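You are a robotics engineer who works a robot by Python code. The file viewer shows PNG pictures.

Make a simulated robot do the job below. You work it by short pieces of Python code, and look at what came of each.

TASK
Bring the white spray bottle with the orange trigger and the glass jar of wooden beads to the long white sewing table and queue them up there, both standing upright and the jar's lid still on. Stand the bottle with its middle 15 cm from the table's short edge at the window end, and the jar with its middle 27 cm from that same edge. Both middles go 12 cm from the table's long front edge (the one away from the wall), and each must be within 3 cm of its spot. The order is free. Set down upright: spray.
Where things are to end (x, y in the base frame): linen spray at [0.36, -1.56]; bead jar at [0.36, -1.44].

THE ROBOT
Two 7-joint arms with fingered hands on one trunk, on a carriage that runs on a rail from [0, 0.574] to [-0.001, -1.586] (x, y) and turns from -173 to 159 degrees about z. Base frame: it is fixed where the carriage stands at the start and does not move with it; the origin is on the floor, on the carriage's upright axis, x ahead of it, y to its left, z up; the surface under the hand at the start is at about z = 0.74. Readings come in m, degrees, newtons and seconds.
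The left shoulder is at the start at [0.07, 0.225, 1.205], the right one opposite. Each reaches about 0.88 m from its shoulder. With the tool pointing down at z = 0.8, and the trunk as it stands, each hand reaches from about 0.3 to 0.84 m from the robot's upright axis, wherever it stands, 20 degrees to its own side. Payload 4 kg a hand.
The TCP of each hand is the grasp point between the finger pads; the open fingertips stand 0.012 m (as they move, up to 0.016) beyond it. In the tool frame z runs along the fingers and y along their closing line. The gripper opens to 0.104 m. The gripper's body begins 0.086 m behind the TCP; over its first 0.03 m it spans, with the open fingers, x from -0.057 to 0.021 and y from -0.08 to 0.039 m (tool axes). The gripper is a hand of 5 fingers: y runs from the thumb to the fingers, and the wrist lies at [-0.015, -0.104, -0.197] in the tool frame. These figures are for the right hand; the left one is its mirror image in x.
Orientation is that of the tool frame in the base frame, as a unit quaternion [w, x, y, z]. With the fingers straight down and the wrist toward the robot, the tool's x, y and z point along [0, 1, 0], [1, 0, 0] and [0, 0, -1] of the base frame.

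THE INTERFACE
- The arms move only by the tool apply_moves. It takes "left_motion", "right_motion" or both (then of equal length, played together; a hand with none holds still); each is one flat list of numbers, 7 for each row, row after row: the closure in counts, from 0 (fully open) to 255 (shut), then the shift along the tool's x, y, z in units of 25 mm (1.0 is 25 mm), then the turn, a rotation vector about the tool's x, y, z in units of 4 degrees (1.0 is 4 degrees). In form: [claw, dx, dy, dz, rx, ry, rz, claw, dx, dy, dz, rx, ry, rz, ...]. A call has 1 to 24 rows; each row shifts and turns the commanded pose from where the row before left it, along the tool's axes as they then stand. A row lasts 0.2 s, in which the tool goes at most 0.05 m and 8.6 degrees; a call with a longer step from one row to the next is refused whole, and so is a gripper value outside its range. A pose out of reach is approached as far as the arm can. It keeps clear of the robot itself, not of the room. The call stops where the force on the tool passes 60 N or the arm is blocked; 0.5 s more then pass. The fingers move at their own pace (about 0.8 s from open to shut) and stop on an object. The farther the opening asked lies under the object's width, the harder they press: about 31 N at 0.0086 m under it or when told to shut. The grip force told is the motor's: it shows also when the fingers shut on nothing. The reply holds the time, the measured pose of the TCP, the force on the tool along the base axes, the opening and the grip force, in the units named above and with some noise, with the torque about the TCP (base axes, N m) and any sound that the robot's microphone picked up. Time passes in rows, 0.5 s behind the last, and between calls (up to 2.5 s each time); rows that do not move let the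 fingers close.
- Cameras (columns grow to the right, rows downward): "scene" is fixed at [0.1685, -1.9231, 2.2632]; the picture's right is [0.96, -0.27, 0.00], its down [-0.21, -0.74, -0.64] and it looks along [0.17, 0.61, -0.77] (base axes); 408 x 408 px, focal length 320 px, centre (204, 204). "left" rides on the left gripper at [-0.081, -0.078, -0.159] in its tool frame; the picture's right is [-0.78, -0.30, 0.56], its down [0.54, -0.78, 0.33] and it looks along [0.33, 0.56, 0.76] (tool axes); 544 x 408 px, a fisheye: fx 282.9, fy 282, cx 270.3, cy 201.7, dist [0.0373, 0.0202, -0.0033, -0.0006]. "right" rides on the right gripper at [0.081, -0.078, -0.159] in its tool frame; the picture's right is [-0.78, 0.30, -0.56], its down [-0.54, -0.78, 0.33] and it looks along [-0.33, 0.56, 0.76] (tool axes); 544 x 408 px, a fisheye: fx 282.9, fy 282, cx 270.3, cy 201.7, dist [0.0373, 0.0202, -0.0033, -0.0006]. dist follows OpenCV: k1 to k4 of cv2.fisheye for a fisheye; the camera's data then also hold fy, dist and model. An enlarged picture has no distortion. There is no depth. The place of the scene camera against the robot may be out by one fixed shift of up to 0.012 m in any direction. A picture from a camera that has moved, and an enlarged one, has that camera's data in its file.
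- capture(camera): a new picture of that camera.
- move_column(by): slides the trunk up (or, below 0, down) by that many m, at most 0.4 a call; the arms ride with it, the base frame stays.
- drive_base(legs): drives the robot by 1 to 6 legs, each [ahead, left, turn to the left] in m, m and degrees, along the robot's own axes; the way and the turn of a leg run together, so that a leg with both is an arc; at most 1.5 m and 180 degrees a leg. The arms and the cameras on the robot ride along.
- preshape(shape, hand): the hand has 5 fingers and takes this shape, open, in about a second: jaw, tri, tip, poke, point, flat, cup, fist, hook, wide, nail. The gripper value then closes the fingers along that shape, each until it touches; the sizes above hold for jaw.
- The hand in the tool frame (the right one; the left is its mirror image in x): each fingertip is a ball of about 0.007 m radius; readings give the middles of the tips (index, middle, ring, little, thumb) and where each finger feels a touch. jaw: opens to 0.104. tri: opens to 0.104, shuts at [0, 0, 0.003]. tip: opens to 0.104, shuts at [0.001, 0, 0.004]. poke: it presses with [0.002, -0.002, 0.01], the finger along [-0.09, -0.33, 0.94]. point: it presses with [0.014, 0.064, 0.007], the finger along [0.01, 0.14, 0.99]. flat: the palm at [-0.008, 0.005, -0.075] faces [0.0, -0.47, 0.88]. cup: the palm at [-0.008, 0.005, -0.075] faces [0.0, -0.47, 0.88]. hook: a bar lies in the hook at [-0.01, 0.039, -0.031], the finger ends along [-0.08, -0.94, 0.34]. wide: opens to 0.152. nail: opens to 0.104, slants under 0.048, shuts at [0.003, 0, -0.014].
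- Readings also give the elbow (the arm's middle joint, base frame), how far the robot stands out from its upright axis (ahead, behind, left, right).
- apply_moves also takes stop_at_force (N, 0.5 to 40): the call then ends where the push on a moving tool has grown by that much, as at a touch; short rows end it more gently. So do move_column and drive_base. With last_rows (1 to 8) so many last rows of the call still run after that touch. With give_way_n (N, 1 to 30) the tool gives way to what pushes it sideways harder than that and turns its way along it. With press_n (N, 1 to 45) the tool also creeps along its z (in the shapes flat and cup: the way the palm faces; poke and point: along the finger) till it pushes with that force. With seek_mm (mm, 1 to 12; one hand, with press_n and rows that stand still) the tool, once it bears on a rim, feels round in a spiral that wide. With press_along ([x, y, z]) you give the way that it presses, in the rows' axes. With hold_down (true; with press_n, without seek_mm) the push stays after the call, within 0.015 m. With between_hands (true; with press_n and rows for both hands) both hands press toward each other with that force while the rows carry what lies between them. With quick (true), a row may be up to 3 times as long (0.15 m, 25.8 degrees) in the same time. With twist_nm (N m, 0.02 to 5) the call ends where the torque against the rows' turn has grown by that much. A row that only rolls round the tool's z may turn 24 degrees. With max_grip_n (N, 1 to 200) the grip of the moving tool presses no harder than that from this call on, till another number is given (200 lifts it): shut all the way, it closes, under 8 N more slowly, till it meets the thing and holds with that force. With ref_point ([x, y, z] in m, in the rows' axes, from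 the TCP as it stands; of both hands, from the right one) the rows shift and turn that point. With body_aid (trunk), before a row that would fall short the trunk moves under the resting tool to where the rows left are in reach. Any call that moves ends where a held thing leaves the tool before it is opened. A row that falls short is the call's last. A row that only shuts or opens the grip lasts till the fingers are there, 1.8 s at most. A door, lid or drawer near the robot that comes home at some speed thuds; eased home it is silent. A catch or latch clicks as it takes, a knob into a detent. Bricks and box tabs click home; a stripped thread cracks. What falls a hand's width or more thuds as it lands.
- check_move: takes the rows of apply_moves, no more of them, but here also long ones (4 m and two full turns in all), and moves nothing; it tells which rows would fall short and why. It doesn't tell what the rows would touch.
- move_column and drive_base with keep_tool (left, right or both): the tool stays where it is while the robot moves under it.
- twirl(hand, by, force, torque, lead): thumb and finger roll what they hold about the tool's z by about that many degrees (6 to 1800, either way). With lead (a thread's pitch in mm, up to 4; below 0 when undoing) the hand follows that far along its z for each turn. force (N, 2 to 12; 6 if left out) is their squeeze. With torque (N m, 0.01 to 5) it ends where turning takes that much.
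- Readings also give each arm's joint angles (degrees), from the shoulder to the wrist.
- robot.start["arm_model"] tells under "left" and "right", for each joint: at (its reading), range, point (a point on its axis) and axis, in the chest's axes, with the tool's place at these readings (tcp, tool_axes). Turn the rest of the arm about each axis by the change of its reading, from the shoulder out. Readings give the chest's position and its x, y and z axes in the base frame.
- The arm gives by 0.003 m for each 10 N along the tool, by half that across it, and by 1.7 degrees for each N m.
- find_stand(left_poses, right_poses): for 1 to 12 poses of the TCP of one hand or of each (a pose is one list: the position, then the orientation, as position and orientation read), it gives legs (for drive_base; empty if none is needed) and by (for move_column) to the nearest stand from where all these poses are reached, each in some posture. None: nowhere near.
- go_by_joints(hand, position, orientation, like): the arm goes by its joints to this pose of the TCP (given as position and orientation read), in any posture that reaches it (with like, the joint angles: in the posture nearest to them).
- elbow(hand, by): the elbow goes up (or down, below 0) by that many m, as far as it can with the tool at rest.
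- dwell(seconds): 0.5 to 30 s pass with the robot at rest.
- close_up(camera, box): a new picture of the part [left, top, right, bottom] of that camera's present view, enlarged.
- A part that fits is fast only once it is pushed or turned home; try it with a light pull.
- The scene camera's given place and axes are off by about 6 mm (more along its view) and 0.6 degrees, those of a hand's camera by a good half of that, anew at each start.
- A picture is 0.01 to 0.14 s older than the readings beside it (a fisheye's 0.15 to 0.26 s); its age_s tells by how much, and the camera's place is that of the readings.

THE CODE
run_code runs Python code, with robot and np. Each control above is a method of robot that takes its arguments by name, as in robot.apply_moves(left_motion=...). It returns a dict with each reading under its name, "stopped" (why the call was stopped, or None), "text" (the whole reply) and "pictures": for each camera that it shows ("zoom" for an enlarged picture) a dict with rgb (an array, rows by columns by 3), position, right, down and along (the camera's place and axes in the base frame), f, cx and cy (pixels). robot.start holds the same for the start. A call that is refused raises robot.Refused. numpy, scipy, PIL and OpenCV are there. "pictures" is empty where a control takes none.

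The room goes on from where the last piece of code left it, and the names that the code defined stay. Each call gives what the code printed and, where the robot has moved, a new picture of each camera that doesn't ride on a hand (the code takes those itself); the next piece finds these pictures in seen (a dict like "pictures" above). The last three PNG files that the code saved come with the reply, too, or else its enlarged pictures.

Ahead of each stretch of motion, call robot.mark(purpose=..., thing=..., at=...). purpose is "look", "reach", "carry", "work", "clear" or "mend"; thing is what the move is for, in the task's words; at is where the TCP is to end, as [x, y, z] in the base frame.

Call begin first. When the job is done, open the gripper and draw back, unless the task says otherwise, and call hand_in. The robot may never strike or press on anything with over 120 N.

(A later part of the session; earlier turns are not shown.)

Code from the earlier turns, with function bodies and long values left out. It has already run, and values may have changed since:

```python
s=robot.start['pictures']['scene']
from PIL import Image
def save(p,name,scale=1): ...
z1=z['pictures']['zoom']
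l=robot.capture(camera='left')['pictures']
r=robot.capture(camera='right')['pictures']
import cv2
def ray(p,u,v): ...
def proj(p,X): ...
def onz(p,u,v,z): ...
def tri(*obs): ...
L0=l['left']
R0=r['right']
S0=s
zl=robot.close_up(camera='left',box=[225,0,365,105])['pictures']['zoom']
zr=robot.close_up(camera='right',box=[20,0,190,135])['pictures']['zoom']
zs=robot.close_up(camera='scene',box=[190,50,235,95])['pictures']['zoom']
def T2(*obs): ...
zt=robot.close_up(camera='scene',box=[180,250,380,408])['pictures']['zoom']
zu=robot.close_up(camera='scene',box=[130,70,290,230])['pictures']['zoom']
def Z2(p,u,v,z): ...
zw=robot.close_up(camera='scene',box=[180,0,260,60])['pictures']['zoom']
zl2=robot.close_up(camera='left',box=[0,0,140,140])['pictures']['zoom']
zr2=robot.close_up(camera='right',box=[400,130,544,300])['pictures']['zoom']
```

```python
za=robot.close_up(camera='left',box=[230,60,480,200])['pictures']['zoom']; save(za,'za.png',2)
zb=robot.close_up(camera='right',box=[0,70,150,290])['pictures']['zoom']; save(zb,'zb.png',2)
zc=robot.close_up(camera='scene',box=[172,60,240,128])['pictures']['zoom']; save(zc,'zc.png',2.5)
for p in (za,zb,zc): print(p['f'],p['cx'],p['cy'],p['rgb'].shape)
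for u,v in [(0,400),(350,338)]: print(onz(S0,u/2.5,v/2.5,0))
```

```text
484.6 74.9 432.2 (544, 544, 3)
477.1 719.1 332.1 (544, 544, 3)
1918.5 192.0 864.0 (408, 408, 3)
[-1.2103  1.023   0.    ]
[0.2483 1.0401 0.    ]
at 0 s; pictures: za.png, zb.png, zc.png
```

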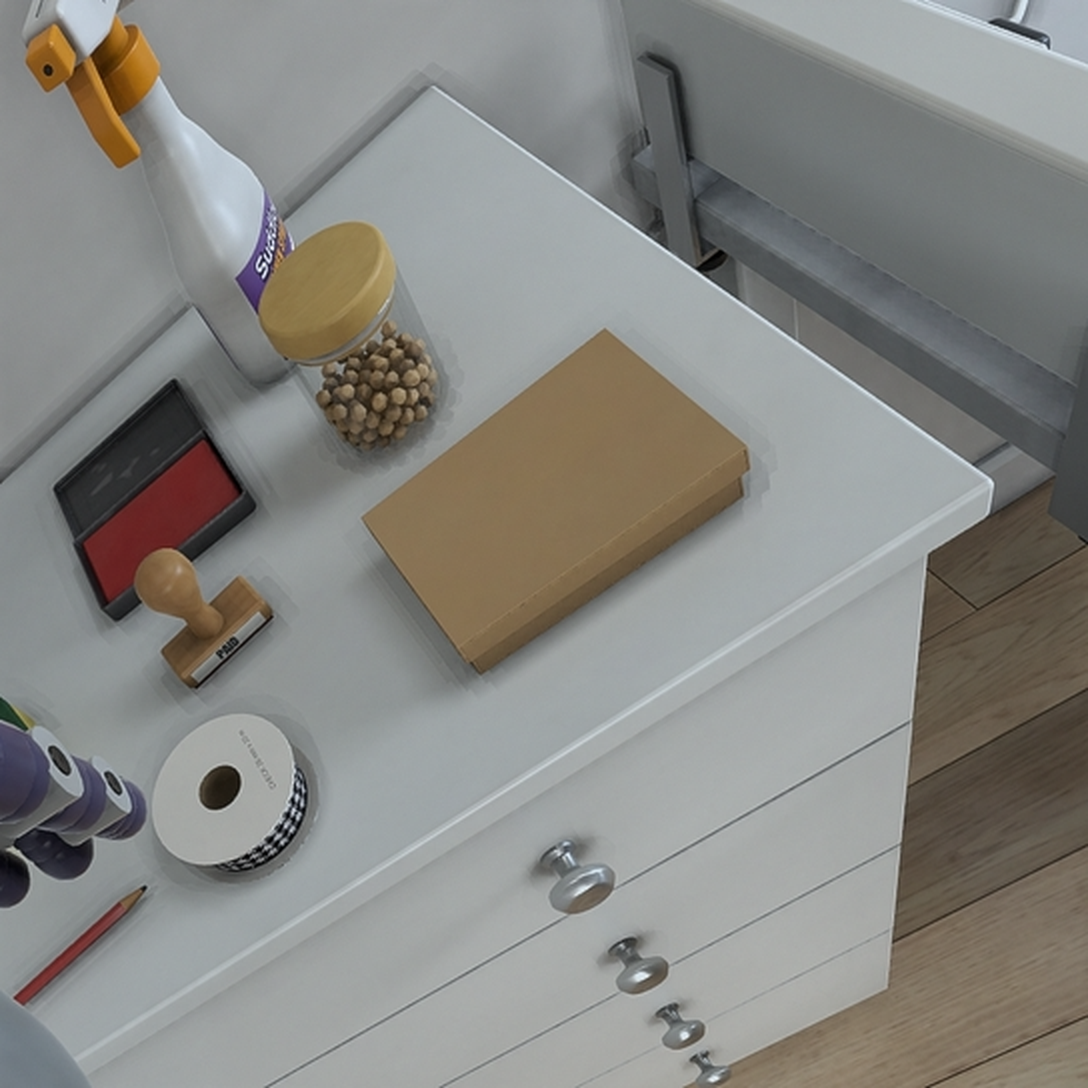

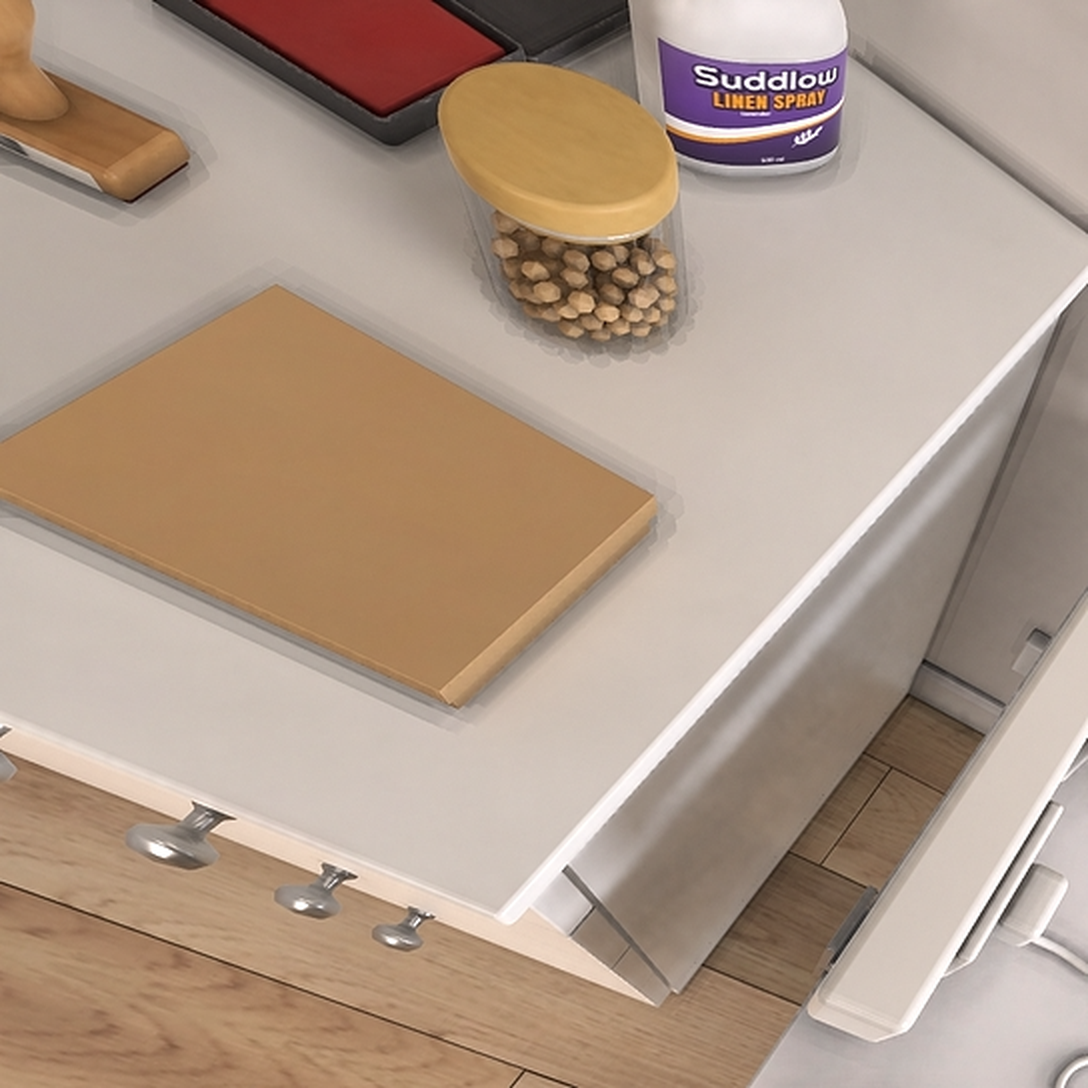

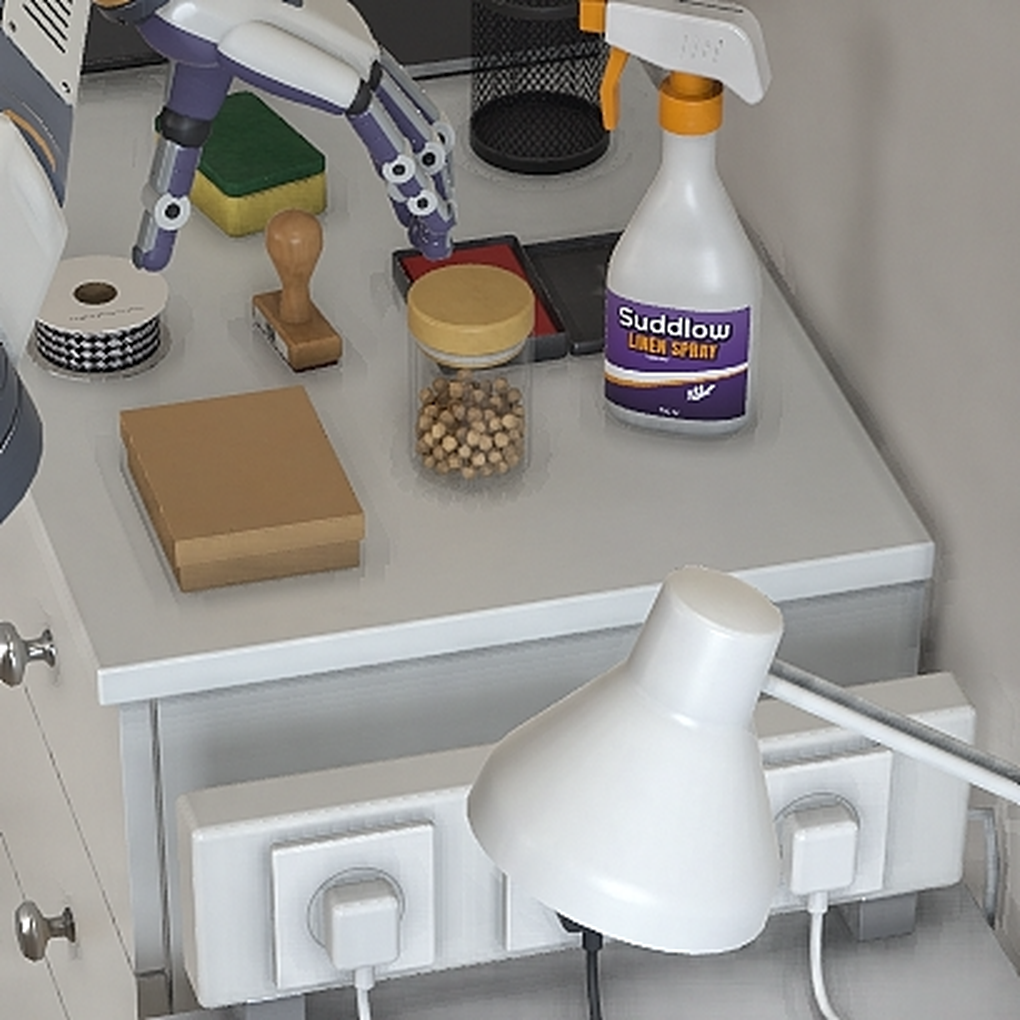

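```python
from scipy.spatial.transform import Rotation as Rot
from scipy.optimize import least_squares
def adj(p,c):
    q=dict(p); Rr=Rot.from_rotvec(c[3:]).as_matrix()
    q['position']=np.array(p['position'])+c[:3]
    for k in('right','down','along'): q[k]=Rr@np.array(p[k])
    return q
P={'za':(za,2,'L'),'zl':(zl,2,'L'),'zb':(zb,2,'R'),'zr':(zr,2,'R'),'zc':(zc,2.5,'S'),'zs':(zs,2,'S'),'z1':(z1,2,'S'),'zt':(zt,2,'S'),'zu':(zu,2,'S'),'R0':(R0,2,'R'),'L0':(L0,2,'L')}
O={
'cb':[('za',433,86),('zr',1036,797),('zc',934,543)],
'cf':[('za',991,481),('zb',499,918),('zc',99,669)],
'b1':[('za',362,517),('zb',276,284),('zc',303,386)],
'b2':[('za',605,329),('zb',654,495),('zc',364,512)],
'b3':[('za',747,448),('zb',441,696),('zc',174,541)],
'b4':[('za',458,650),('zc',120,410)],
'noz':[('zl',153,172),('zr',446,150)],
'lid':[('zl',665,560),('zr',480,683),('zs',243,541)],
'pad1':[('zl',443,866),('zr',428,598)],
'pad2':[('zl',220,1053),('zr',160,417),('zs',291,477)],
'padl':[('zl',165,955),('zr',320,367)],
'lab':[('zl',504,561),('zr',583,583),('zs',410,534)],
'spool':[('za',220,787),('zc',95,292)],
'stamp':[('za',165,578),('zc',295,238)],
'trig':[('zl',306,342),('zr',545,371),('zs',412,338)],
'cloth':[('R0',303,724),('zu',243,352)],
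'mat':[('R0',236,630),('zu',272,308)],
'tfc':[('zt',120,783)],'tbc':[('zt',764,572)],'tfar':[('zu',69,329)],
'ftip':[('zc',150,258)],
}
names=list(O)
X0=[]
for n in names:
    if len(O[n])>1: X0.append(tri(*[(P[k][0],u/P[k][1],v/P[k][1]) for k,u,v in O[n]])[0])
    else:
        k,u,v=O[n][0]; X0.append(onz(P[k][0],u/P[k][1],v/P[k][1],0.74 if n!='ftip' else 1.2))
def unpack(x): return {'L':x[:6],'R':x[6:12],'S':x[12:18]},dict(zip(names,x[18:].reshape(-1,3)))
def res(x):
    C,X=unpack(x); r=[]
    for n in names:
        for k,u,v in O[n]:
            p,sc,c=P[k]; w=3 if n in('cloth','mat','stamp','trig','lid','ftip') else 1.5
            r+=list((proj(adj(p,C[c]),X[n])*sc-[u,v])/w)
    for c,(a,b) in {'L':(0.002,0.25),'R':(0.002,0.25),'S':(0.008,0.4)}.items():
        r+=list(C[c][:3]/a)+list(C[c][3:]/np.radians(b))
    r+=[(X['cb'][2]-X['cf'][2])/0.001,(X['b1'][2]-X['b2'][2])/0.001,(X['b1'][2]-X['b3'][2])/0.001,(X['b1'][2]-X['b4'][2])/0.001]
    r+=[(X['tfc'][2]-0.74)/0.005,(X['tbc'][2]-X['tfc'][2])/0.001,(X['tfar'][2]-X['tfc'][2])/0.001,(X['tfar'][0]-X['tfc'][0])/0.003]
    r+=list((X['ftip']-np.array([0.6066-0.0588,0.012,1.199]))/0.002)
    return np.array(r)
sol=least_squares(res,np.r_[np.zeros(18),np.ravel(X0)],loss='soft_l1',x_scale=0.01)
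C,X=unpack(sol.x)
for c in C: print(c,C[c][:3],np.degrees(C[c][3:]))
for n in names: print(n,X[n],[np.round(proj(adj(P[k][0],C[P[k][2]]),X[n])*P[k][1]-[u,v],1) for k,u,v in O[n]])
```

```text
L [ 0.0011 -0.0008 -0.0001] [-0.0503  0.0075 -0.168 ]
R [-0.001   0.0012  0.0004] [ 0.1774  0.0192 -0.2761]
S [-0.006  -0.0002  0.003 ] [ 0.179  -0.2356  0.1846]
cb [0.9945 0.1943 0.8818] [array([-0.7, -1.1]), array([-0.5,  0.3]), array([-0.1,  0.2])]
cf [0.5473 0.1944 0.8822] [array([0.5, 1.2]), array([ 0.4, -0.3]), array([ 0.3, -0.5])]
b1 [0.7007 0.3775 0.9135] [array([-1. , -0.5]), array([-0.4,  1.8]), array([ 0.8, -0.5])]
b2 [0.7008 0.2487 0.9138] [array([-1.4, -0.7]), array([-0.5,  1.3]), array([0.5, 0.7])]
b3 [0.6007 0.248  0.9133] [array([ 1.1, -0.6]), array([-1.5, -0.9]), array([1.3, 1.2])]
b4 [0.6002 0.3777 0.9136] [array([-0.8, -0.7]), array([-1. ,  1.2])]
noz [0.8522 0.3807 1.096 ] [array([0.5, 0.1]), array([ 0.1, -0.5])]
lid [0.7791 0.3324 0.9772] [array([-1.9,  0.7]), array([4.2, 2.2]), array([-3.3, -2.4])]
pad1 [0.857  0.4242 0.8932] [array([0.9, 0.3]), array([ 0.1, -1.2])]
pad2 [0.8544 0.52   0.8967] [array([-0.4,  0.1]), array([ 0.7, -0.4]), array([-1. ,  0.3])]
padl [0.933  0.5271 0.8881] [array([-0.2, -0.1]), array([-0.1,  0.3])]
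lab [0.8637 0.3593 0.9552] [array([0. , 0.6]), array([0.7, 0.8]), array([-0. , -4.7])]
spool [0.6142 0.5018 0.9125] [array([-0.2, -0.2]), array([-0.2,  0.3])]
stamp [0.7202 0.4718 0.9446] [array([0.3, 0.2]), array([ 0.2, -0.3])]
trig [0.8672 0.3703 1.0358] [array([9.2, 0.1]), array([-1.9, -3.3]), array([3.2, 0.2])]
cloth [ 0.4758 -0.0519  0.7576] [array([ 0.6, -0.9]), array([-1.7,  0. ])]
mat [0.5347 0.0474 0.7511] [array([ 1.2, -1.7]), array([-6.1,  0.2])]
tfc [ 0.2475 -1.7131  0.74  ] [array([-0.5,  0.1])]
tbc [ 0.9924 -1.7078  0.74  ] [array([-0.,  0.])]
tfar [0.2446 0.0896 0.74  ] [array([ 0.9, -0.2])]
ftip [0.548  0.0117 1.1985] [array([-0.3, -0.5])]
at 0 s; pictures: none, as the robot has not moved
```

```python
def A(k): return adj(P[k][0],C[P[k][2]])
def TT(*obs): return tri(*[(A(k),u/P[k][1],v/P[k][1]) for k,u,v in obs])
print('collar bottom',TT(('zl',315,215),('zr',666,362),('zs',508,325)))
print('collar top',TT(('zl',275,140),('zr',665,305),('zs',509,287)))
print('tail',TT(('zr',786,345),('zs',588,304)))
def ring(c,z,a,b=None,ang=0,n=2):
    b=b or a; t=np.linspace(0,2*np.pi,80)
    x=a*np.sign(np.cos(t))*abs(np.cos(t))**(2/n); y=b*np.sign(np.sin(t))*abs(np.sin(t))**(2/n)
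    ca,sa=np.cos(np.radians(ang)),np.sin(np.radians(ang))
    return np.c_[c[0]+ca*x-sa*y,c[1]+sa*x+ca*y,np.full(80,z)]
def overlay(p,sc,curves,name):
    im=np.array(Image.fromarray(np.asarray(p['rgb']).astype(np.uint8)).resize((int(p['rgb'].shape[1]*sc),int(p['rgb'].shape[0]*sc)),Image.LANCZOS))
    for cv in curves:
        pts=np.array([proj(p,x)*sc for x in cv]).round().astype(np.int32)
        cv2.polylines(im,[pts],False,(0,255,0),1,cv2.LINE_AA)
    Image.fromarray(im).save(name)
J=np.array([0.779,0.332]);B=np.array([0.900,0.352]);ZC=0.882
cur=[ring(J,0.977,0.0325),ring(J,0.962,0.0325),ring(J,ZC,0.0315),ring(B,ZC+0.003,0.04,0.025,150,2.5),ring(B,0.955,0.04,0.025,150,2.5),ring(B,0.975,0.04,0.025,150,2.5),ring(B,1.045,0.0165),ring(B,1.064,0.0165)]
for k in('zl','zr','zs'): overlay(A(k),2,cur,'o_'+k+'.png')
```

```text
collar bottom (array([0.9023, 0.3519, 1.0442]), [0.001, 0.0011, 0.0019])
collar top (array([0.902 , 0.3511, 1.0633]), [0.0005, 0.0005, 0.0002])
tail (array([0.9285, 0.3242, 1.0651]), [0.0005, 0.0005])
at 0 s; pictures: o_zl.png, o_zr.png, o_zs.png
```

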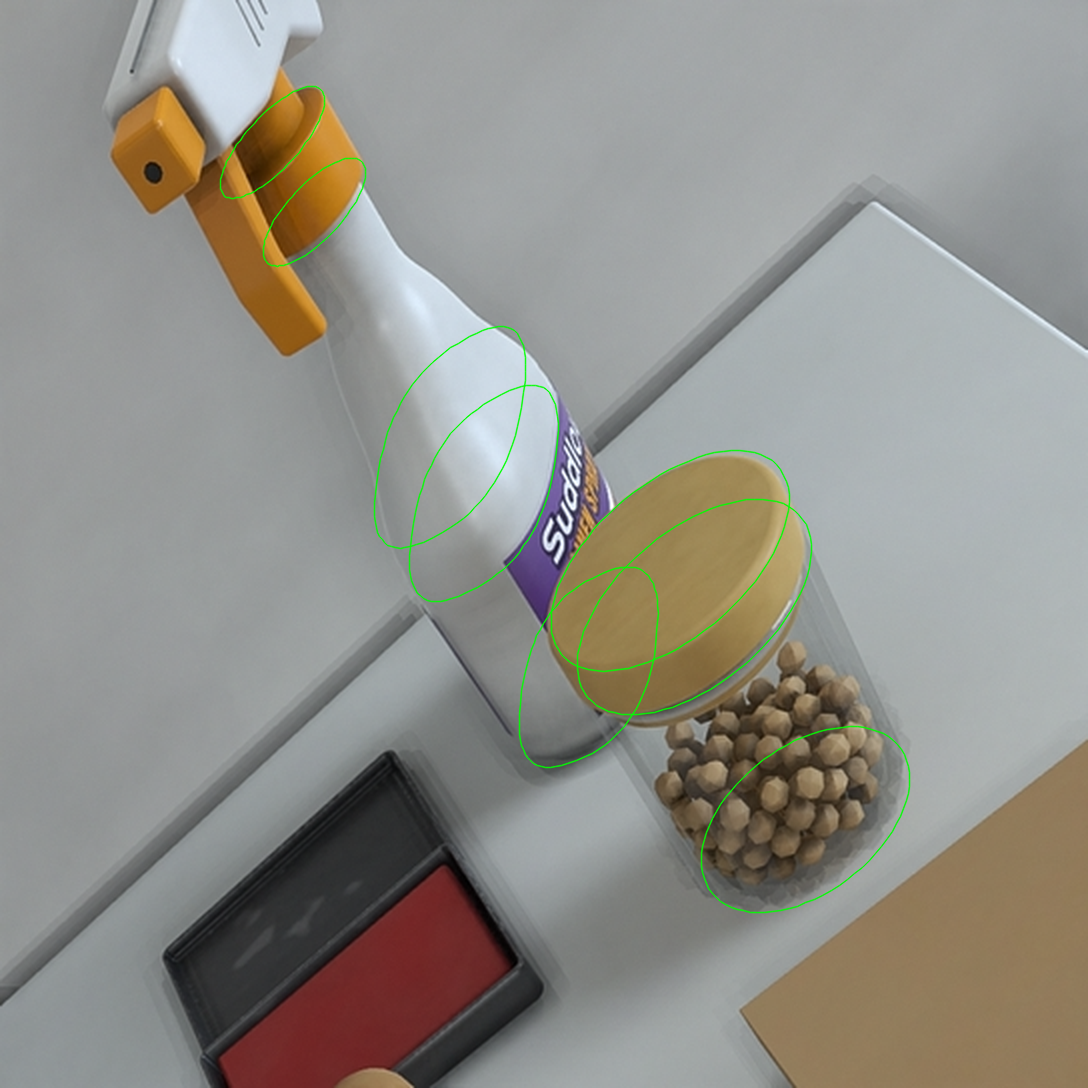

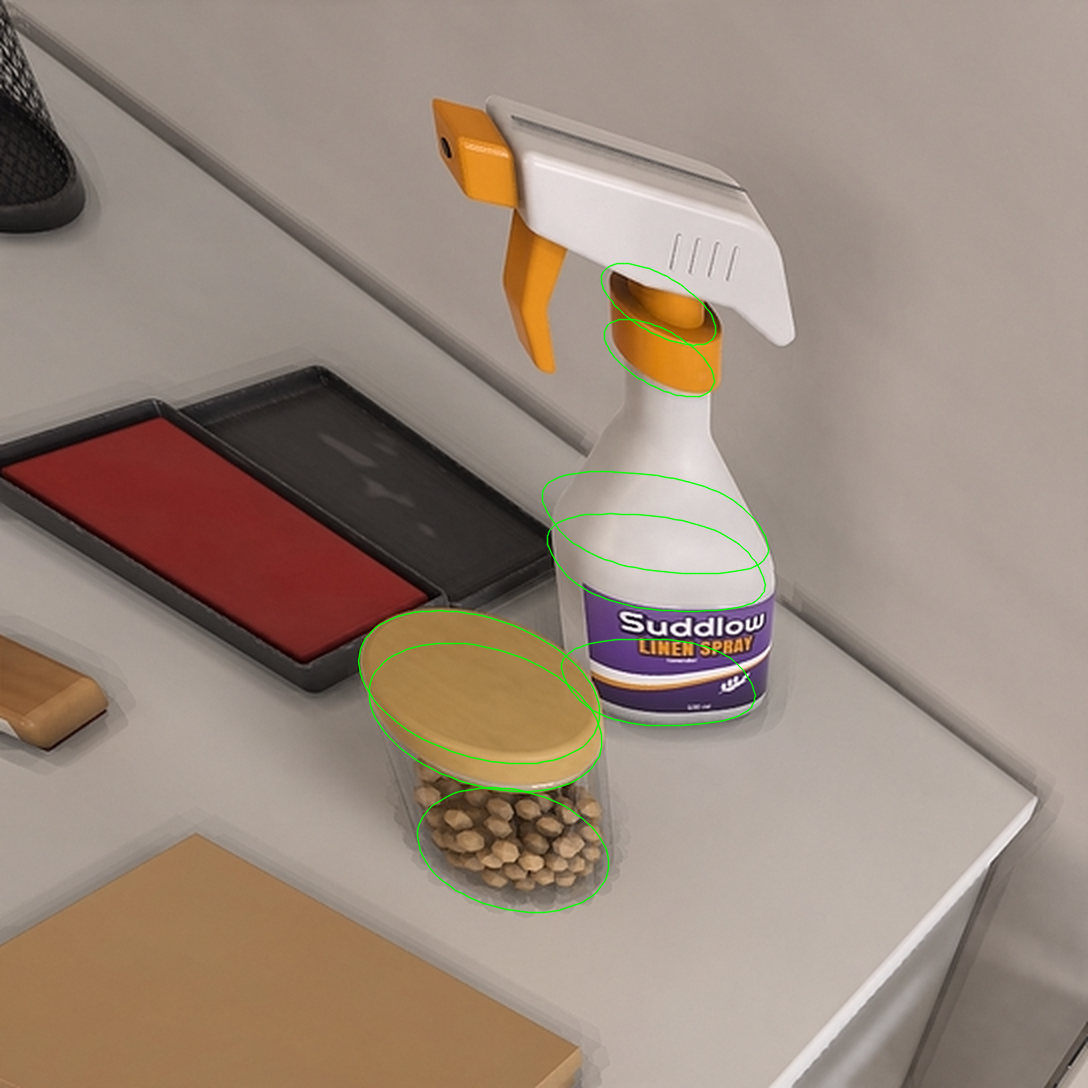

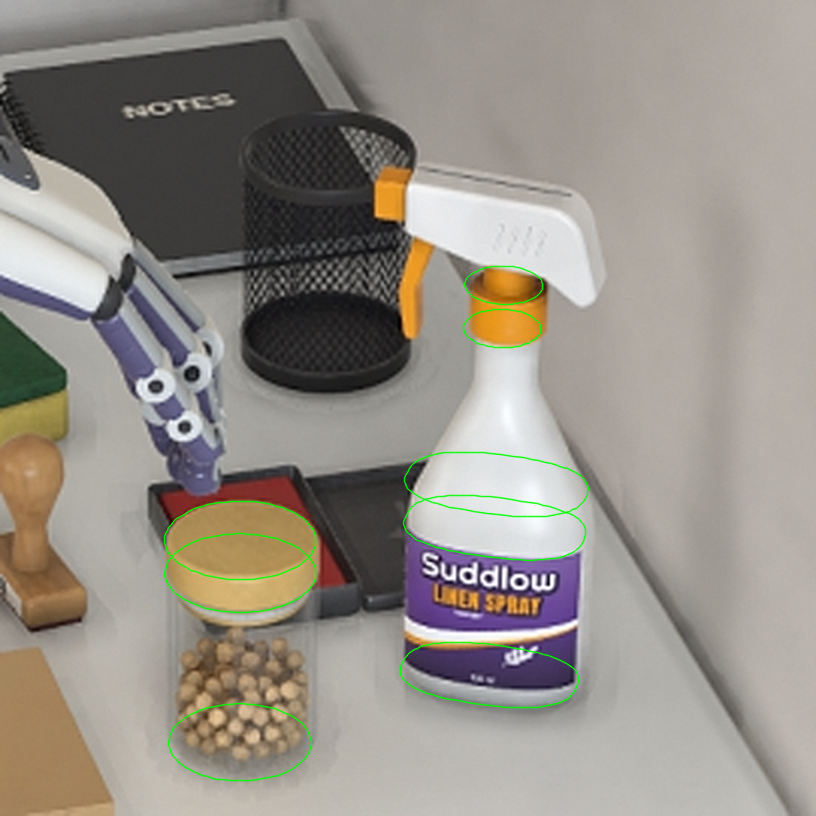

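```python
from scipy.spatial.transform import Slerp
AM=robot.start['arm_model']
J=np.array([0.7795,0.332]);B=np.array([0.902,0.3515]);ZC=0.882
def fk(h,q):
    m=AM[h]; Rr=np.eye(3); t=np.zeros(3); pts=[];axs=[]
    for i in range(7):
        a=np.array(m['axis'][i]);a=a/np.linalg.norm(a);p=np.array(m['point'][i])
        pts.append(Rr@p+t);axs.append(Rr@a)
        Ri=Rot.from_rotvec(a*np.radians(q[i]-m['at'][i])).as_matrix()
        t=Rr@(p-Ri@p)+t; Rr=Rr@Ri
    return Rr@np.array(m['tcp'])+t, Rr@Rot.from_matrix(np.array(m['tool_axes']).T).as_matrix(), np.array(pts), np.array(axs)
def Rz(d): return Rot.from_euler('z',d,degrees=True).as_matrix()
def side(h,psi,phi):
    ps,ph=np.radians(psi),np.radians(phi)
    z=np.array([np.cos(ph)*np.cos(ps),np.cos(ph)*np.sin(ps),-np.sin(ph)])
    y=np.array([np.sin(ps),-np.cos(ps),0])*(1 if h=='right' else -1)
    return np.c_[np.cross(y,z),y,z]
def toC(st,p,Rm): 
    return Rz(-st[2])@(np.array(p)-[0,st[0],st[1]]), Rz(-st[2])@Rm
def fromC(st,p,Rm=np.eye(3)): return Rz(st[2])@np.array(p)+[0,st[0],st[1]], Rz(st[2])@Rm
def ikstep(h,q,p,Rm,n=25,bias=0.0):
    q=np.array(q,float); rg=np.array(AM[h]['range']); mid=rg.mean(1); sp=(rg[:,1]-rg[:,0])/2
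    for i in range(n):
        pp,RR,pts,ax=fk(h,q)
        e=np.r_[p-pp,0.25*Rot.from_matrix(Rm@RR.T).as_rotvec()]
        Jm=np.r_[np.cross(ax,pp-pts).T,0.25*ax.T]
        Jp=Jm.T@np.linalg.inv(Jm@Jm.T+1e-4*np.eye(6))
        dq=np.degrees(Jp@e)
        if bias and i<n-6: dq+=(np.eye(7)-Jp@Jm)@(-bias*((q-mid)/sp)**3)
        q=np.clip(q+np.clip(dq,-10,10),rg[:,0],rg[:,1])
    return q,np.linalg.norm(e)
def qR(q): return Rot.from_quat([q[1],q[2],q[3],q[0]]).as_matrix()
def Rq(Rm): q=Rot.from_matrix(Rm).as_quat(); return [q[3],q[0],q[1],q[2]]
def dirv(a): return np.array([np.cos(np.radians(a)),np.sin(np.radians(a)),0])
st0=(0.001,1.2046,0)
for st in [(0.34,1.2046,-15),(0.34,1.15,-15)]:
  for h,p,Rm in [('right',np.r_[J,ZC+0.055]+0.005*dirv(35),side('right',35,30)),('left',np.r_[B,ZC+0.062]+0.005*dirv(-30),side('left',-30,28))]:
    pc,Rc=toC(st,p,Rm)
    q=np.array(AM[h]['at']); p0,R0_,_,_=fk(h,q)
    sl=Slerp([0,1],Rot.from_matrix([R0_,Rc]))
    print(st,h,'angle',np.degrees(Rot.from_matrix(R0_.T@Rc).magnitude()))
    for s_ in np.linspace(0,1,21)[1:]:
        q,e=ikstep(h,q,p0+(pc-p0)*s_,sl(s_).as_matrix(),bias=1)
        if round(s_*20)%4==0: print(round(s_,2),q.round(0),round(e,4),fromC(st,fk(h,q)[2][3])[0])
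    if st[1]>1.2:
        d=R0_.T@(pc-p0)/0.025; rv=np.degrees(Rot.from_matrix(R0_.T@Rc).as_rotvec())/4
        print(robot.check_move(**{h+'_motion':[0]+list(map(float,d))+list(map(float,rv))})['text'])
```

```text
(0.34, 1.2046, -15) right angle 71.0764319024244
0.2 [ 108.   13.  -93.   83. -111.   75.  -95.] 0.0 [ 0.3022 -0.0348  1.3087]
0.4 [ 103.   10.  -98.   82. -122.   66.  -75.] 0.0 [ 0.3182 -0.0201  1.2757]
0.6 [  95.    5. -101.   76. -136.   59.  -56.] 0.0 [0.3345 0.0064 1.2297]
0.8 [  86.   -3. -103.   64. -151.   54.  -36.] 0.0 [0.3445 0.0507 1.1768]
1.0 [  77.  -16. -109.   40. -162.   45.  -15.] 0.0 [0.3399 0.1298 1.1265]
every row is in reach
right fingertips at the last pose, as now bent (base frame): [[0.806, 0.165, 0.941], [0.802, 0.158, 0.926], [0.794, 0.149, 0.913], [0.778, 0.132, 0.91], [0.714, 0.237, 0.936]]
(0.34, 1.2046, -15) left angle 94.32494381984424
0.2 [-12.  83.  27. 118.  70. -66.  45.] 0.0 [0.2242 0.8636 1.1714]
0.4 [-36. 111.  25. 112.  50. -37. 100.] 0.0 [0.2953 0.8194 1.2981]
0.6 [-64. 125.  43. 101.  28. -42. 142.] 0.0 [0.3823 0.7491 1.2831]
0.8 [-66. 147.  40.  83.  24. -47. 172.] 0.1075 [0.4344 0.6383 1.3092]
1.0 [-66. 147.  55.  69.  25. -60. 172.] 0.3341 [0.4342 0.6341 1.3137]
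every row is in reach
left fingertips at the last pose, as now bent (base frame): [[0.893, 0.298, 0.948], [0.887, 0.301, 0.933], [0.876, 0.305, 0.92], [0.852, 0.308, 0.915], [0.86, 0.186, 0.943]]
(0.34, 1.15, -15) right angle 71.0764319024244
0.2 [ 109.   13.  -93.   83. -110.   76.  -95.] 0.0 [ 0.301  -0.0333  1.2593]
0.4 [ 105.   10.  -97.   81. -119.   67.  -77.] 0.0 [ 0.3159 -0.0187  1.2328]
0.6 [  98.    5. -100.   76. -132.   60.  -58.] 0.0 [0.3323 0.0061 1.195 ]
0.8 [  91.   -2. -102.   66. -146.   55.  -39.] 0.0 [0.3449 0.046  1.1503]
1.0 [  83.  -13. -106.   47. -157.   49.  -19.] 0.0 [0.347  0.1116 1.1059]
(0.34, 1.15, -15) left angle 94.32494381984424
0.2 [-12.  85.  28. 118.  72. -66.  45.] 0.0 [0.2257 0.8637 1.1239]
0.4 [-33. 111.  24. 112.  55. -38.  96.] 0.0 [0.2901 0.82   1.2509]
0.6 [-59. 125.  41. 102.  34. -42. 138.] 0.0 [0.3742 0.7518 1.2455]
0.8 [-66. 147.  38.  83.  30. -44. 172.] 0.029 [0.4348 0.6375 1.2543]
1.0 [-66. 147.  54.  67.  30. -57. 172.] 0.2735 [0.4342 0.6342 1.2589]
at 0 s; pictures: scene
```

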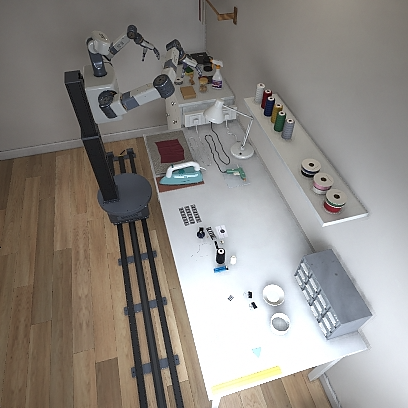

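```python
rng=np.random.default_rng(0)
def family(h,st,p,Rm,N=60):
    pc,Rc=toC(st,p,Rm); rg=np.array(AM[h]['range']); out=[]
    for i in range(N):
        q,e=ikstep(h,rng.uniform(rg[:,0],rg[:,1]),pc,Rc,n=50)
        if e<1e-3:
            el=fromC(st,fk(h,q)[2][3])[0]; out.append((q,el))
    out.sort(key=lambda t:(np.sign(t[0][5]),t[1][2]))
    return out
def show(h,st,p,Rm,N=60):
    last=None
    for q,el in family(h,st,p,Rm,N):
        if last is None or np.abs(q-last).max()>12: print('  ',q.round(0),el.round(2)); last=q
st=(0.34,1.2046,-15)
print('L pick');show('left',st,np.r_[B,ZC+0.062]+0.005*dirv(-30),side('left',-30,28),120)
print('R pick');show('right',st,np.r_[J,ZC+0.055]+0.005*dirv(35),side('right',35,30))
st=(-1.05,1.2046,-55)
print('L place');show('left',st,[0.363,-1.563,0.802],side('left',-90,28))
print('R place');show('right',st,[0.363,-1.443,0.795],side('right',-10,30))
```

```text
L pick
   [ 52.  -3.  -2.  43. -45. -39. 121.] [0.39 0.45 1.01]
   [ 53.   2. -16.  43. -36. -43. 128.] [0.4  0.47 1.02]
   [ 54. -11.  20.  43. -59. -32. 112.] [0.38 0.41 1.02]
   [ 54.   6. -25.  43. -31. -45. 132.] [0.41 0.49 1.02]
   [ 54. -12.  23.  43. -61. -31. 111.] [0.38 0.41 1.02]
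   [ 61.  13. -52.  43. -14. -49. 145.] [0.43 0.52 1.05]
   [ 68.  17. -74.  43.  -0. -50. 156.] [0.44 0.54 1.08]
   [ 73.  18. -89.  43.   8. -49. 163.] [0.45 0.54 1.11]
   [  80.   17. -108.   43.   19.  -48.  172.] [0.46 0.53 1.14]
   [ 80. -23. 110.  43. 164.  -6. 169.] [0.4  0.35 1.14]
   [  82.  -22.  116.   43.  140.   -7. -172.] [0.4  0.35 1.15]
   [  86.  -20.  128.   43.  112.  -10. -155.] [0.41 0.36 1.17]
   [  89.  -18.  138.   43.   99.  -14. -150.] [0.42 0.37 1.18]
   [  90.   10. -142.   43.   40.  -41. -172.] [0.46 0.5  1.19]
   [  91.  -15.  147.   43.   90.  -17. -149.] [0.43 0.38 1.19]
   [  91.    8. -147.   43.   43.  -40. -170.] [0.46 0.49 1.19]
   [ 52.  -3.  -0.  43. 134.  39. -59.] [0.39 0.45 1.01]
   [ 53.   1. -13.  43. 142.  42. -54.] [0.4  0.47 1.02]
   [ 53.  -8.  13.  43. 125.  35. -65.] [0.39 0.42 1.02]
   [ 55.   7. -29.  43. 152.  46. -46.] [0.41 0.5  1.03]
   [ 59.  12. -48.  43. 164.  48. -36.] [0.43 0.52 1.05]
   [ 59. -19.  47.  43. 103.  23. -76.] [0.38 0.37 1.05]
   [ 63. -22.  61.  43.  92.  18. -78.] [0.38 0.36 1.07]
   [  77.   17. -102.   43. -164.   48.  -11.] [0.46 0.53 1.13]
   [ 81. -23. 113.  43. -31.   6.   1.] [0.4  0.35 1.15]
   [  84.   15. -122.   43. -153.   46.   -2.] [0.46 0.52 1.16]
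   [ 85. -21. 125.  43. -63.   9.  22.] [0.41 0.36 1.17]
   [ 87. -19. 133.  43. -75.  12.  28.] [0.42 0.36 1.18]
   [  89.   10. -139.   43. -142.   42.    6.] [0.46 0.5  1.18]
   [ 90. -16. 144.  43. -88.  16.  31.] [0.42 0.37 1.19]
   [  91.    8. -147.   43. -137.   40.   10.] [0.46 0.49 1.19]
R pick
   [ 56. -19. -52.  40. -22. -44. 133.] [0.3  0.16 1.04]
   [ 71. -15. -94.  40.   7. -46. 156.] [0.33 0.13 1.1 ]
   [  79.  -16. -114.   40.   21.  -44.  168.] [0.34 0.13 1.14]
   [ 58. -17. -60.  40. 164.  45. -42.] [0.31 0.15 1.05]
   [  76.  -15. -106.   40. -164.   45.  -17.] [0.34 0.13 1.12]
   [  85.  -20. -131.   40. -146.   41.   -3.] [0.34 0.15 1.16]
L place
   [ 12.  -2. -35.  84. -49. -48. 133.] [ 0.26 -1.06  0.88]
   [  4. -20. -12.  84. -56. -30. 112.] [ 0.15 -1.08  0.89]
   [ 40.  17. -80.  84. -27. -70. 166.] [ 0.41 -1.11  0.95]
   [  62.   15. -111.   84.   -9.  -77. -172.] [ 0.45 -1.18  1.04]
   [  75.    7. -132.   84.    5.  -78. -155.] [ 0.43 -1.23  1.11]
   [ 13.  -0. -37.  84. 132.  49. -45.] [ 0.27 -1.06  0.88]
   [  4. -20. -12.  84. 124.  30. -68.] [ 0.15 -1.08  0.89]
   [  54.   17. -100.   84.  164.   75.   -0.] [ 0.44 -1.15  1.01]
   [  84.   -3. -147.   84. -164.   75.   38.] [ 0.39 -1.27  1.15]
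R place
   [  8.   4. -51.  93. -48. -55. 135.] [-0.11 -1.29  0.87]
   [ -4. -10. -34.  93. -54. -40. 119.] [-0.09 -1.19  0.87]
   [ 13.   7. -58.  93. -45. -60. 141.] [-0.11 -1.32  0.88]
   [ -7. -15. -28.  93. -54. -35. 113.] [-0.08 -1.16  0.88]
   [ 22.  11. -69.  93. -39. -67. 149.] [-0.11 -1.37  0.89]
   [-11. -23. -21.  93. -54. -27. 102.] [-0.05 -1.12  0.9 ]
   [ 33.  14. -83.  93. -33. -73. 159.] [-0.09 -1.42  0.92]
   [  47.   14. -100.   93.  -23.  -80.  172.] [-0.06 -1.47  0.97]
   [  62.    9. -118.   93.  -10.  -85. -172.] [-0.   -1.5   1.04]
   [  75.   -2. -136.   93.    5.  -86. -154.] [ 0.06 -1.49  1.1 ]
   [  3.  -1. -44.  93. 130.  49. -51.] [-0.11 -1.25  0.87]
   [ -5. -11. -32.  93. 126.  39. -63.] [-0.09 -1.18  0.87]
   [ 27.  13. -76.  93. 144.  70. -26.] [-0.1  -1.4   0.91]
   [  55.   12. -110.   93.  164.   83.    1.] [-0.03 -1.49  1.01]
at 0 s; pictures: none, as the robot has not moved
```

```python
def margin(h,q):
    rg=np.array(AM[h]['range']); return float(np.minimum(q-rg[:,0],rg[:,1]-q).min())
def best(h,st,p,Rm,q0,n=40):
    pc,Rc=toC(st,p,Rm); rg=np.array(AM[h]['range'])
    q,e=ikstep(h,q0,pc,Rc,n=30)
    for i in range(n):
        pp,RR,pts,ax=fk(h,q); Jm=np.r_[np.cross(ax,pp-pts).T,0.25*ax.T]
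        nv=np.linalg.svd(Jm)[2][-1]
        g=np.exp(-(q-rg[:,0])/10)-np.exp(-(rg[:,1]-q)/10)
        stp=np.sign(nv@g)*nv*6*(1-i/n)
        q,e=ikstep(h,np.clip(q+stp,rg[:,0],rg[:,1]),pc,Rc,n=2)
    q,e=ikstep(h,q,pc,Rc,n=6)
    return q,e
import time; t0=time.time()
qr=np.array([70,10,-110,80,-130,50,-30.]); ql=np.array([30,10,-50,80,-40,-50,130.])
for zc_ in (1.1,1.2046):
 for yb,th in [(-0.85,-30),(-0.9,-45),(-1.0,-30),(-1.0,-45),(-1.0,-60),(-1.1,-40)]:
  st=(yb,zc_,th)
  q,e=best('left',st,[0.363,-1.563,0.802],side('left',-100,28),ql)
  print(st,'L',q.round(0),round(e,3),round(margin('left',q)))
  for psi in (-10,10):
    q,e=best('right',st,[0.363,-1.443,0.795],side('right',psi,30),qr)
    print('      R',psi,q.round(0),round(e,3),round(margin('right',q)),fromC(st,fk('right',q)[2][3])[0].round(2))
print(time.time()-t0)
```

```text
(-0.85, 1.1, -30) L [ 85. -23. -71.   2. -92. -10. 172.] 0.512 0
      R -10 [ 102.   47. -147.  112. -164.   70.   29.] 0.072 0 [ 0.04 -1.41  1.13]
      R 10 [   5.   11.   16.  107. -155.   49. -124.] 0.0 9 [-0.05 -1.16  0.77]
(-0.9, 1.1, -45) L [ 57. -13. -72.  47. -14. -43. 146.] 0.0 10
      R -10 [ 101.   17. -147.  105. -164.   70.   35.] 0.025 0 [ 0.06 -1.4   1.15]
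      R 10 [  11.   -0.   -2.  103. -164.   49. -124.] 0.005 0 [-0.05 -1.16  0.77]
(-1.0, 1.1, -30) L [ 51. -13. -79.  64. -12. -47. 142.] 0.0 10
      R -10 [  98.   26. -147.  124. -164.   95.   40.] 0.011 0 [ 0.15 -1.5   1.13]
      R 10 [ 100.   40. -147.  128. -164.   79.   29.] 0.122 0 [ 0.07 -1.54  1.13]
(-1.0, 1.1, -45) L [ 42.   3. -64.  80. -18. -55. 135.] 0.0 26
      R -10 [  98.   10. -143.  113. -164.   86.   35.] 0.0 0 [ 0.1  -1.48  1.13]
      R 10 [ 103.   15. -147.  117. -164.   70.   37.] 0.093 0 [ 0.07 -1.49  1.16]
(-1.0, 1.1, -60) L [ 29.  14. -46.  95. -22. -60. 129.] 0.0 37
      R -10 [  97.   -6. -139.  102. -163.   76.   30.] 0.0 1 [ 0.05 -1.44  1.13]
      R 10 [ 101.    1. -146.  105. -164.   60.   33.] 0.111 0 [ 0.01 -1.46  1.15]
(-1.1, 1.1, -40) L [ 32.  10. -62.  99. -19. -58. 129.] 0.0 33
      R -10 [  95.    1. -140.  119. -154.  102.   42.] 0.0 7 [ 0.18 -1.53  1.11]
      R 10 [ 103.    2. -147.  125. -164.   87.   45.] 0.038 0 [ 0.17 -1.53  1.16]
(-0.85, 1.2046, -30) L [ 64. -23. -59.   2. -83. -14. 172.] 0.292 0
      R -10 [  87.   35. -147.   97. -164.   71.   44.] 0.088 0 [ 0.1  -1.38  1.17]
      R 10 [   1.   13.   11.   92. -150.   30. -128.] 0.0 14 [-0.07 -1.16  0.87]
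(-0.9, 1.2046, -45) L [ 51. -23. -41.  10. -72. -22. 172.] 0.089 0
      R -10 [  87.   11. -147.   91. -164.   70.   42.] 0.055 0 [ 0.09 -1.38  1.17]
      R 10 [   7.   -4.    2.   88. -156.   33. -140.] 0.0 8 [-0.05 -1.14  0.87]
(-1.0, 1.2046, -30) L [ 41. -19. -73.  43. -35. -32. 151.] 0.0 4
      R -10 [  84.   19. -147.  108. -164.   93.   47.] 0.034 0 [ 0.18 -1.48  1.15]
      R 10 [  88.   25. -147.  113. -164.   81.   46.] 0.123 0 [ 0.15 -1.5   1.18]
(-1.0, 1.2046, -45) L [ 33.  -3. -58.  64. -35. -40. 142.] 0.0 20
      R -10 [  85.    3. -147.   98. -164.   84.   43.] 0.024 0 [ 0.12 -1.45  1.16]
      R 10 [  89.    7. -147.  103. -164.   71.   46.] 0.117 0 [ 0.11 -1.47  1.18]
(-1.0, 1.2046, -60) L [ 21.   8. -41.  80. -36. -44. 136.] 0.0 31
      R -10 [  84.  -12. -147.   87. -164.   74.   38.] 0.02 0 [ 0.08 -1.41  1.15]
      R 10 [  89.   -9. -147.   91. -164.   60.   46.] 0.12 0 [ 0.06 -1.43  1.18]
(-1.1, 1.2046, -40) L [ 22.   6. -58.  84. -33. -42. 134.] 0.0 29
      R -10 [  80.   -2. -146.  104. -162.   99.   44.] 0.0 1 [ 0.18 -1.51  1.13]
      R 10 [  87.   -2. -147.  110. -164.   87.   49.] 0.077 0 [ 0.18 -1.52  1.17]
4.984070062637329
at 0 s; pictures: none, as the robot has not moved
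```

```python
qn=np.array([50,0,-50,50,-30,-45,130.])
for zc_ in (1.2046,1.12):
 for yb,th in [(0.34,-8),(0.34,-15),(0.38,-12),(0.38,-18),(0.42,-15)]:
  st=(yb,zc_,th)
  q,e=best('left',st,np.r_[B,ZC+0.062]+0.006*dirv(-30),side('left',-30,28),qn)
  print(st,'L',q.round(0),round(e,3),round(margin('left',q)))
  for psi in (30,45):
    q,e=best('right',st,np.r_[J,ZC+0.052]+0.008*dirv(psi),side('right',psi,30),qn)
    print('      R',psi,q.round(0),round(e,3),round(margin('right',q)),fromC(st,fk('right',q)[2][3])[0].round(2))
for yb,th in [(-1.0,-45),(-1.05,-45),(-1.1,-40),(-1.1,-50),(-1.05,-35)]:
  st=(yb,1.2046,th)
  for psi in (-80,-100):
    q,e=best('left',st,[0.363,-1.563,0.802],side('left',psi,28),qn)
    print(st,'L',psi,q.round(0),round(e,3),round(margin('left',q)),fromC(st,fk('left',q)[2][3])[0].round(2))
  for psi in (-30,-10):
    q,e=best('right',st,[0.363,-1.443,0.795],side('right',psi,30),qn)
    print('      R',psi,q.round(0),round(e,3),round(margin('right',q)),fromC(st,fk('right',q)[2][3])[0].round(2))
```

```text
(0.34, 1.2046, -8) L [ 66.  -4. -42.  20. -27. -37. 145.] 0.0 18
      R 30 [ 59.  -8. -66.  49. -13. -57. 146.] 0.0 15 [0.33 0.13 1.04]
      R 45 [ 60.  -0. -68.  55.  -3. -43. 135.] 0.0 23 [0.33 0.09 1.04]
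(0.34, 1.2046, -15) L [ 56.   8. -33.  42. -25. -46. 136.] 0.0 31
      R 30 [ 65. -20. -76.  34.  -7. -49. 151.] 0.0 3 [0.32 0.16 1.07]
      R 45 [ 65. -11. -77.  42.   2. -36. 139.] 0.0 12 [0.32 0.11 1.07]
(0.38, 1.2046, -12) L [ 65.  -3. -39.  23. -30. -41. 146.] 0.0 20
      R 30 [ 60.  -8. -68.  48. -11. -53. 145.] 0.0 15 [0.32 0.15 1.04]
      R 45 [ 61.  -1. -70.  53.   1. -38. 133.] 0.0 22 [0.32 0.11 1.05]
(0.38, 1.2046, -18) L [ 56.   7. -31.  41. -29. -48. 138.] 0.0 30
      R 30 [ 65. -18. -76.  35.  -6. -46. 149.] 0.0 5 [0.31 0.17 1.07]
      R 45 [ 66. -11. -78.  41.   5. -32. 136.] 0.0 12 [0.31 0.13 1.07]
(0.42, 1.2046, -15) L [ 67.  -5. -36.  17. -35. -41. 149.] 0.0 15
      R 30 [ 60.  -7. -68.  48.  -9. -49. 143.] 0.0 16 [0.31 0.17 1.05]
      R 45 [ 63.  -0. -72.  51.   5. -34. 131.] 0.0 23 [0.31 0.13 1.05]
(0.34, 1.12, -8) L [ 70.   4. -53.  37.  -7. -50. 137.] 0.0 27
      R 30 [ 67.  -5. -69.  58.  -2. -65. 142.] 0.0 18 [0.36 0.11 1.  ]
      R 45 [ 68.   3. -70.  63.   9. -51. 132.] 0.0 26 [0.35 0.06 1.  ]
(0.34, 1.12, -15) L [ 62.  13. -40.  52. -13. -56. 131.] 0.0 36
      R 30 [ 73. -15. -78.  45.   5. -58. 146.] 0.0 8 [0.34 0.13 1.03]
      R 45 [ 74.  -7. -80.  51.  14. -44. 135.] 0.0 16 [0.34 0.08 1.03]
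(0.38, 1.12, -12) L [ 69.   4. -49.  38. -11. -53. 138.] 0.0 27
      R 30 [ 68.  -5. -70.  57.   1. -61. 141.] 0.0 18 [0.34 0.12 1.  ]
      R 45 [ 70.   3. -73.  61.  12. -46. 130.] 0.0 26 [0.34 0.08 1.01]
(0.38, 1.12, -18) L [ 62.  12. -38.  51. -15. -58. 132.] 0.0 35
      R 30 [ 73. -14. -79.  47.   6. -55. 144.] 0.0 9 [0.33 0.14 1.03]
      R 45 [ 74.  -7. -80.  51.  17. -40. 132.] 0.0 16 [0.32 0.1  1.03]
(0.42, 1.12, -15) L [ 70.   3. -48.  36. -13. -55. 140.] 0.0 26
      R 30 [ 69.  -4. -71.  57.   3. -58. 139.] 0.0 19 [0.33 0.14 1.  ]
      R 45 [ 71.   3. -75.  59.  16. -42. 128.] 0.0 26 [0.32 0.1  1.02]
(-1.0, 1.2046, -45) L -80 [ 33. -13. -59.  54. -46. -60. 157.] 0.0 10 [ 0.27 -1.09  0.94]
(-1.0, 1.2046, -45) L -100 [ 33.  -3. -58.  64. -35. -40. 142.] 0.0 20 [ 0.32 -1.05  0.93]
      R -30 [  9.   1. -43.  90. -57. -73. 147.] 0.0 24 [-0.06 -1.25  0.87]
      R -10 [  6.  11. -40.  98. -43. -54. 135.] 0.0 34 [-0.11 -1.28  0.87]
(-1.05, 1.2046, -45) L -80 [ 25.  -6. -57.  70. -48. -62. 151.] 0.0 17 [ 0.28 -1.09  0.91]
(-1.05, 1.2046, -45) L -100 [ 26.   4. -56.  77. -34. -42. 137.] 0.0 27 [ 0.32 -1.05  0.9 ]
      R -30 [  6.  -1. -48.  91. -60. -78. 149.] 0.0 22 [-0.06 -1.28  0.87]
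      R -10 [  3.   9. -45. 100. -49. -58. 138.] 0.0 32 [-0.11 -1.31  0.87]
(-1.1, 1.2046, -40) L -80 [ 20.  -4. -59.  78. -48. -62. 148.] 0.0 19 [ 0.27 -1.08  0.89]
(-1.1, 1.2046, -40) L -100 [ 22.   6. -58.  84. -33. -42. 134.] 0.0 29 [ 0.32 -1.05  0.89]
      R -30 [  1.  -3. -48.  94. -66. -82. 151.] 0.0 20 [-0.06 -1.31  0.87]
      R -10 [ -3.   8. -45. 104. -56. -63. 140.] 0.0 31 [-0.11 -1.34  0.87]
(-1.1, 1.2046, -50) L -80 [ 14.   1. -49.  86. -51. -63. 145.] 0.0 24 [ 0.27 -1.09  0.88]
(-1.1, 1.2046, -50) L -100 [ 14.  11. -46.  92. -35. -44. 131.] 0.0 34 [ 0.32 -1.05  0.88]
      R -30 [  7.  -6. -57.  87. -63. -82. 151.] 0.0 17 [-0.06 -1.3   0.87]
      R -10 [  5.   5. -55.  98. -53. -63. 140.] 0.0 28 [-0.11 -1.34  0.87]
(-1.05, 1.2046, -35) L -80 [ 31. -14. -67.  59. -45. -59. 155.] 0.0 9 [ 0.27 -1.09  0.93]
(-1.05, 1.2046, -35) L -100 [ 32.  -4. -66.  67. -32. -39. 141.] 0.0 19 [ 0.31 -1.05  0.92]
      R -30 [ -0.   1. -38.  98. -63. -78. 148.] 0.0 24 [-0.06 -1.28  0.86]
      R -10 [ -5.  11. -34. 106. -52. -58. 138.] 0.0 34 [-0.11 -1.31  0.87]
at 0 s; pictures: none, as the robot has not moved
```

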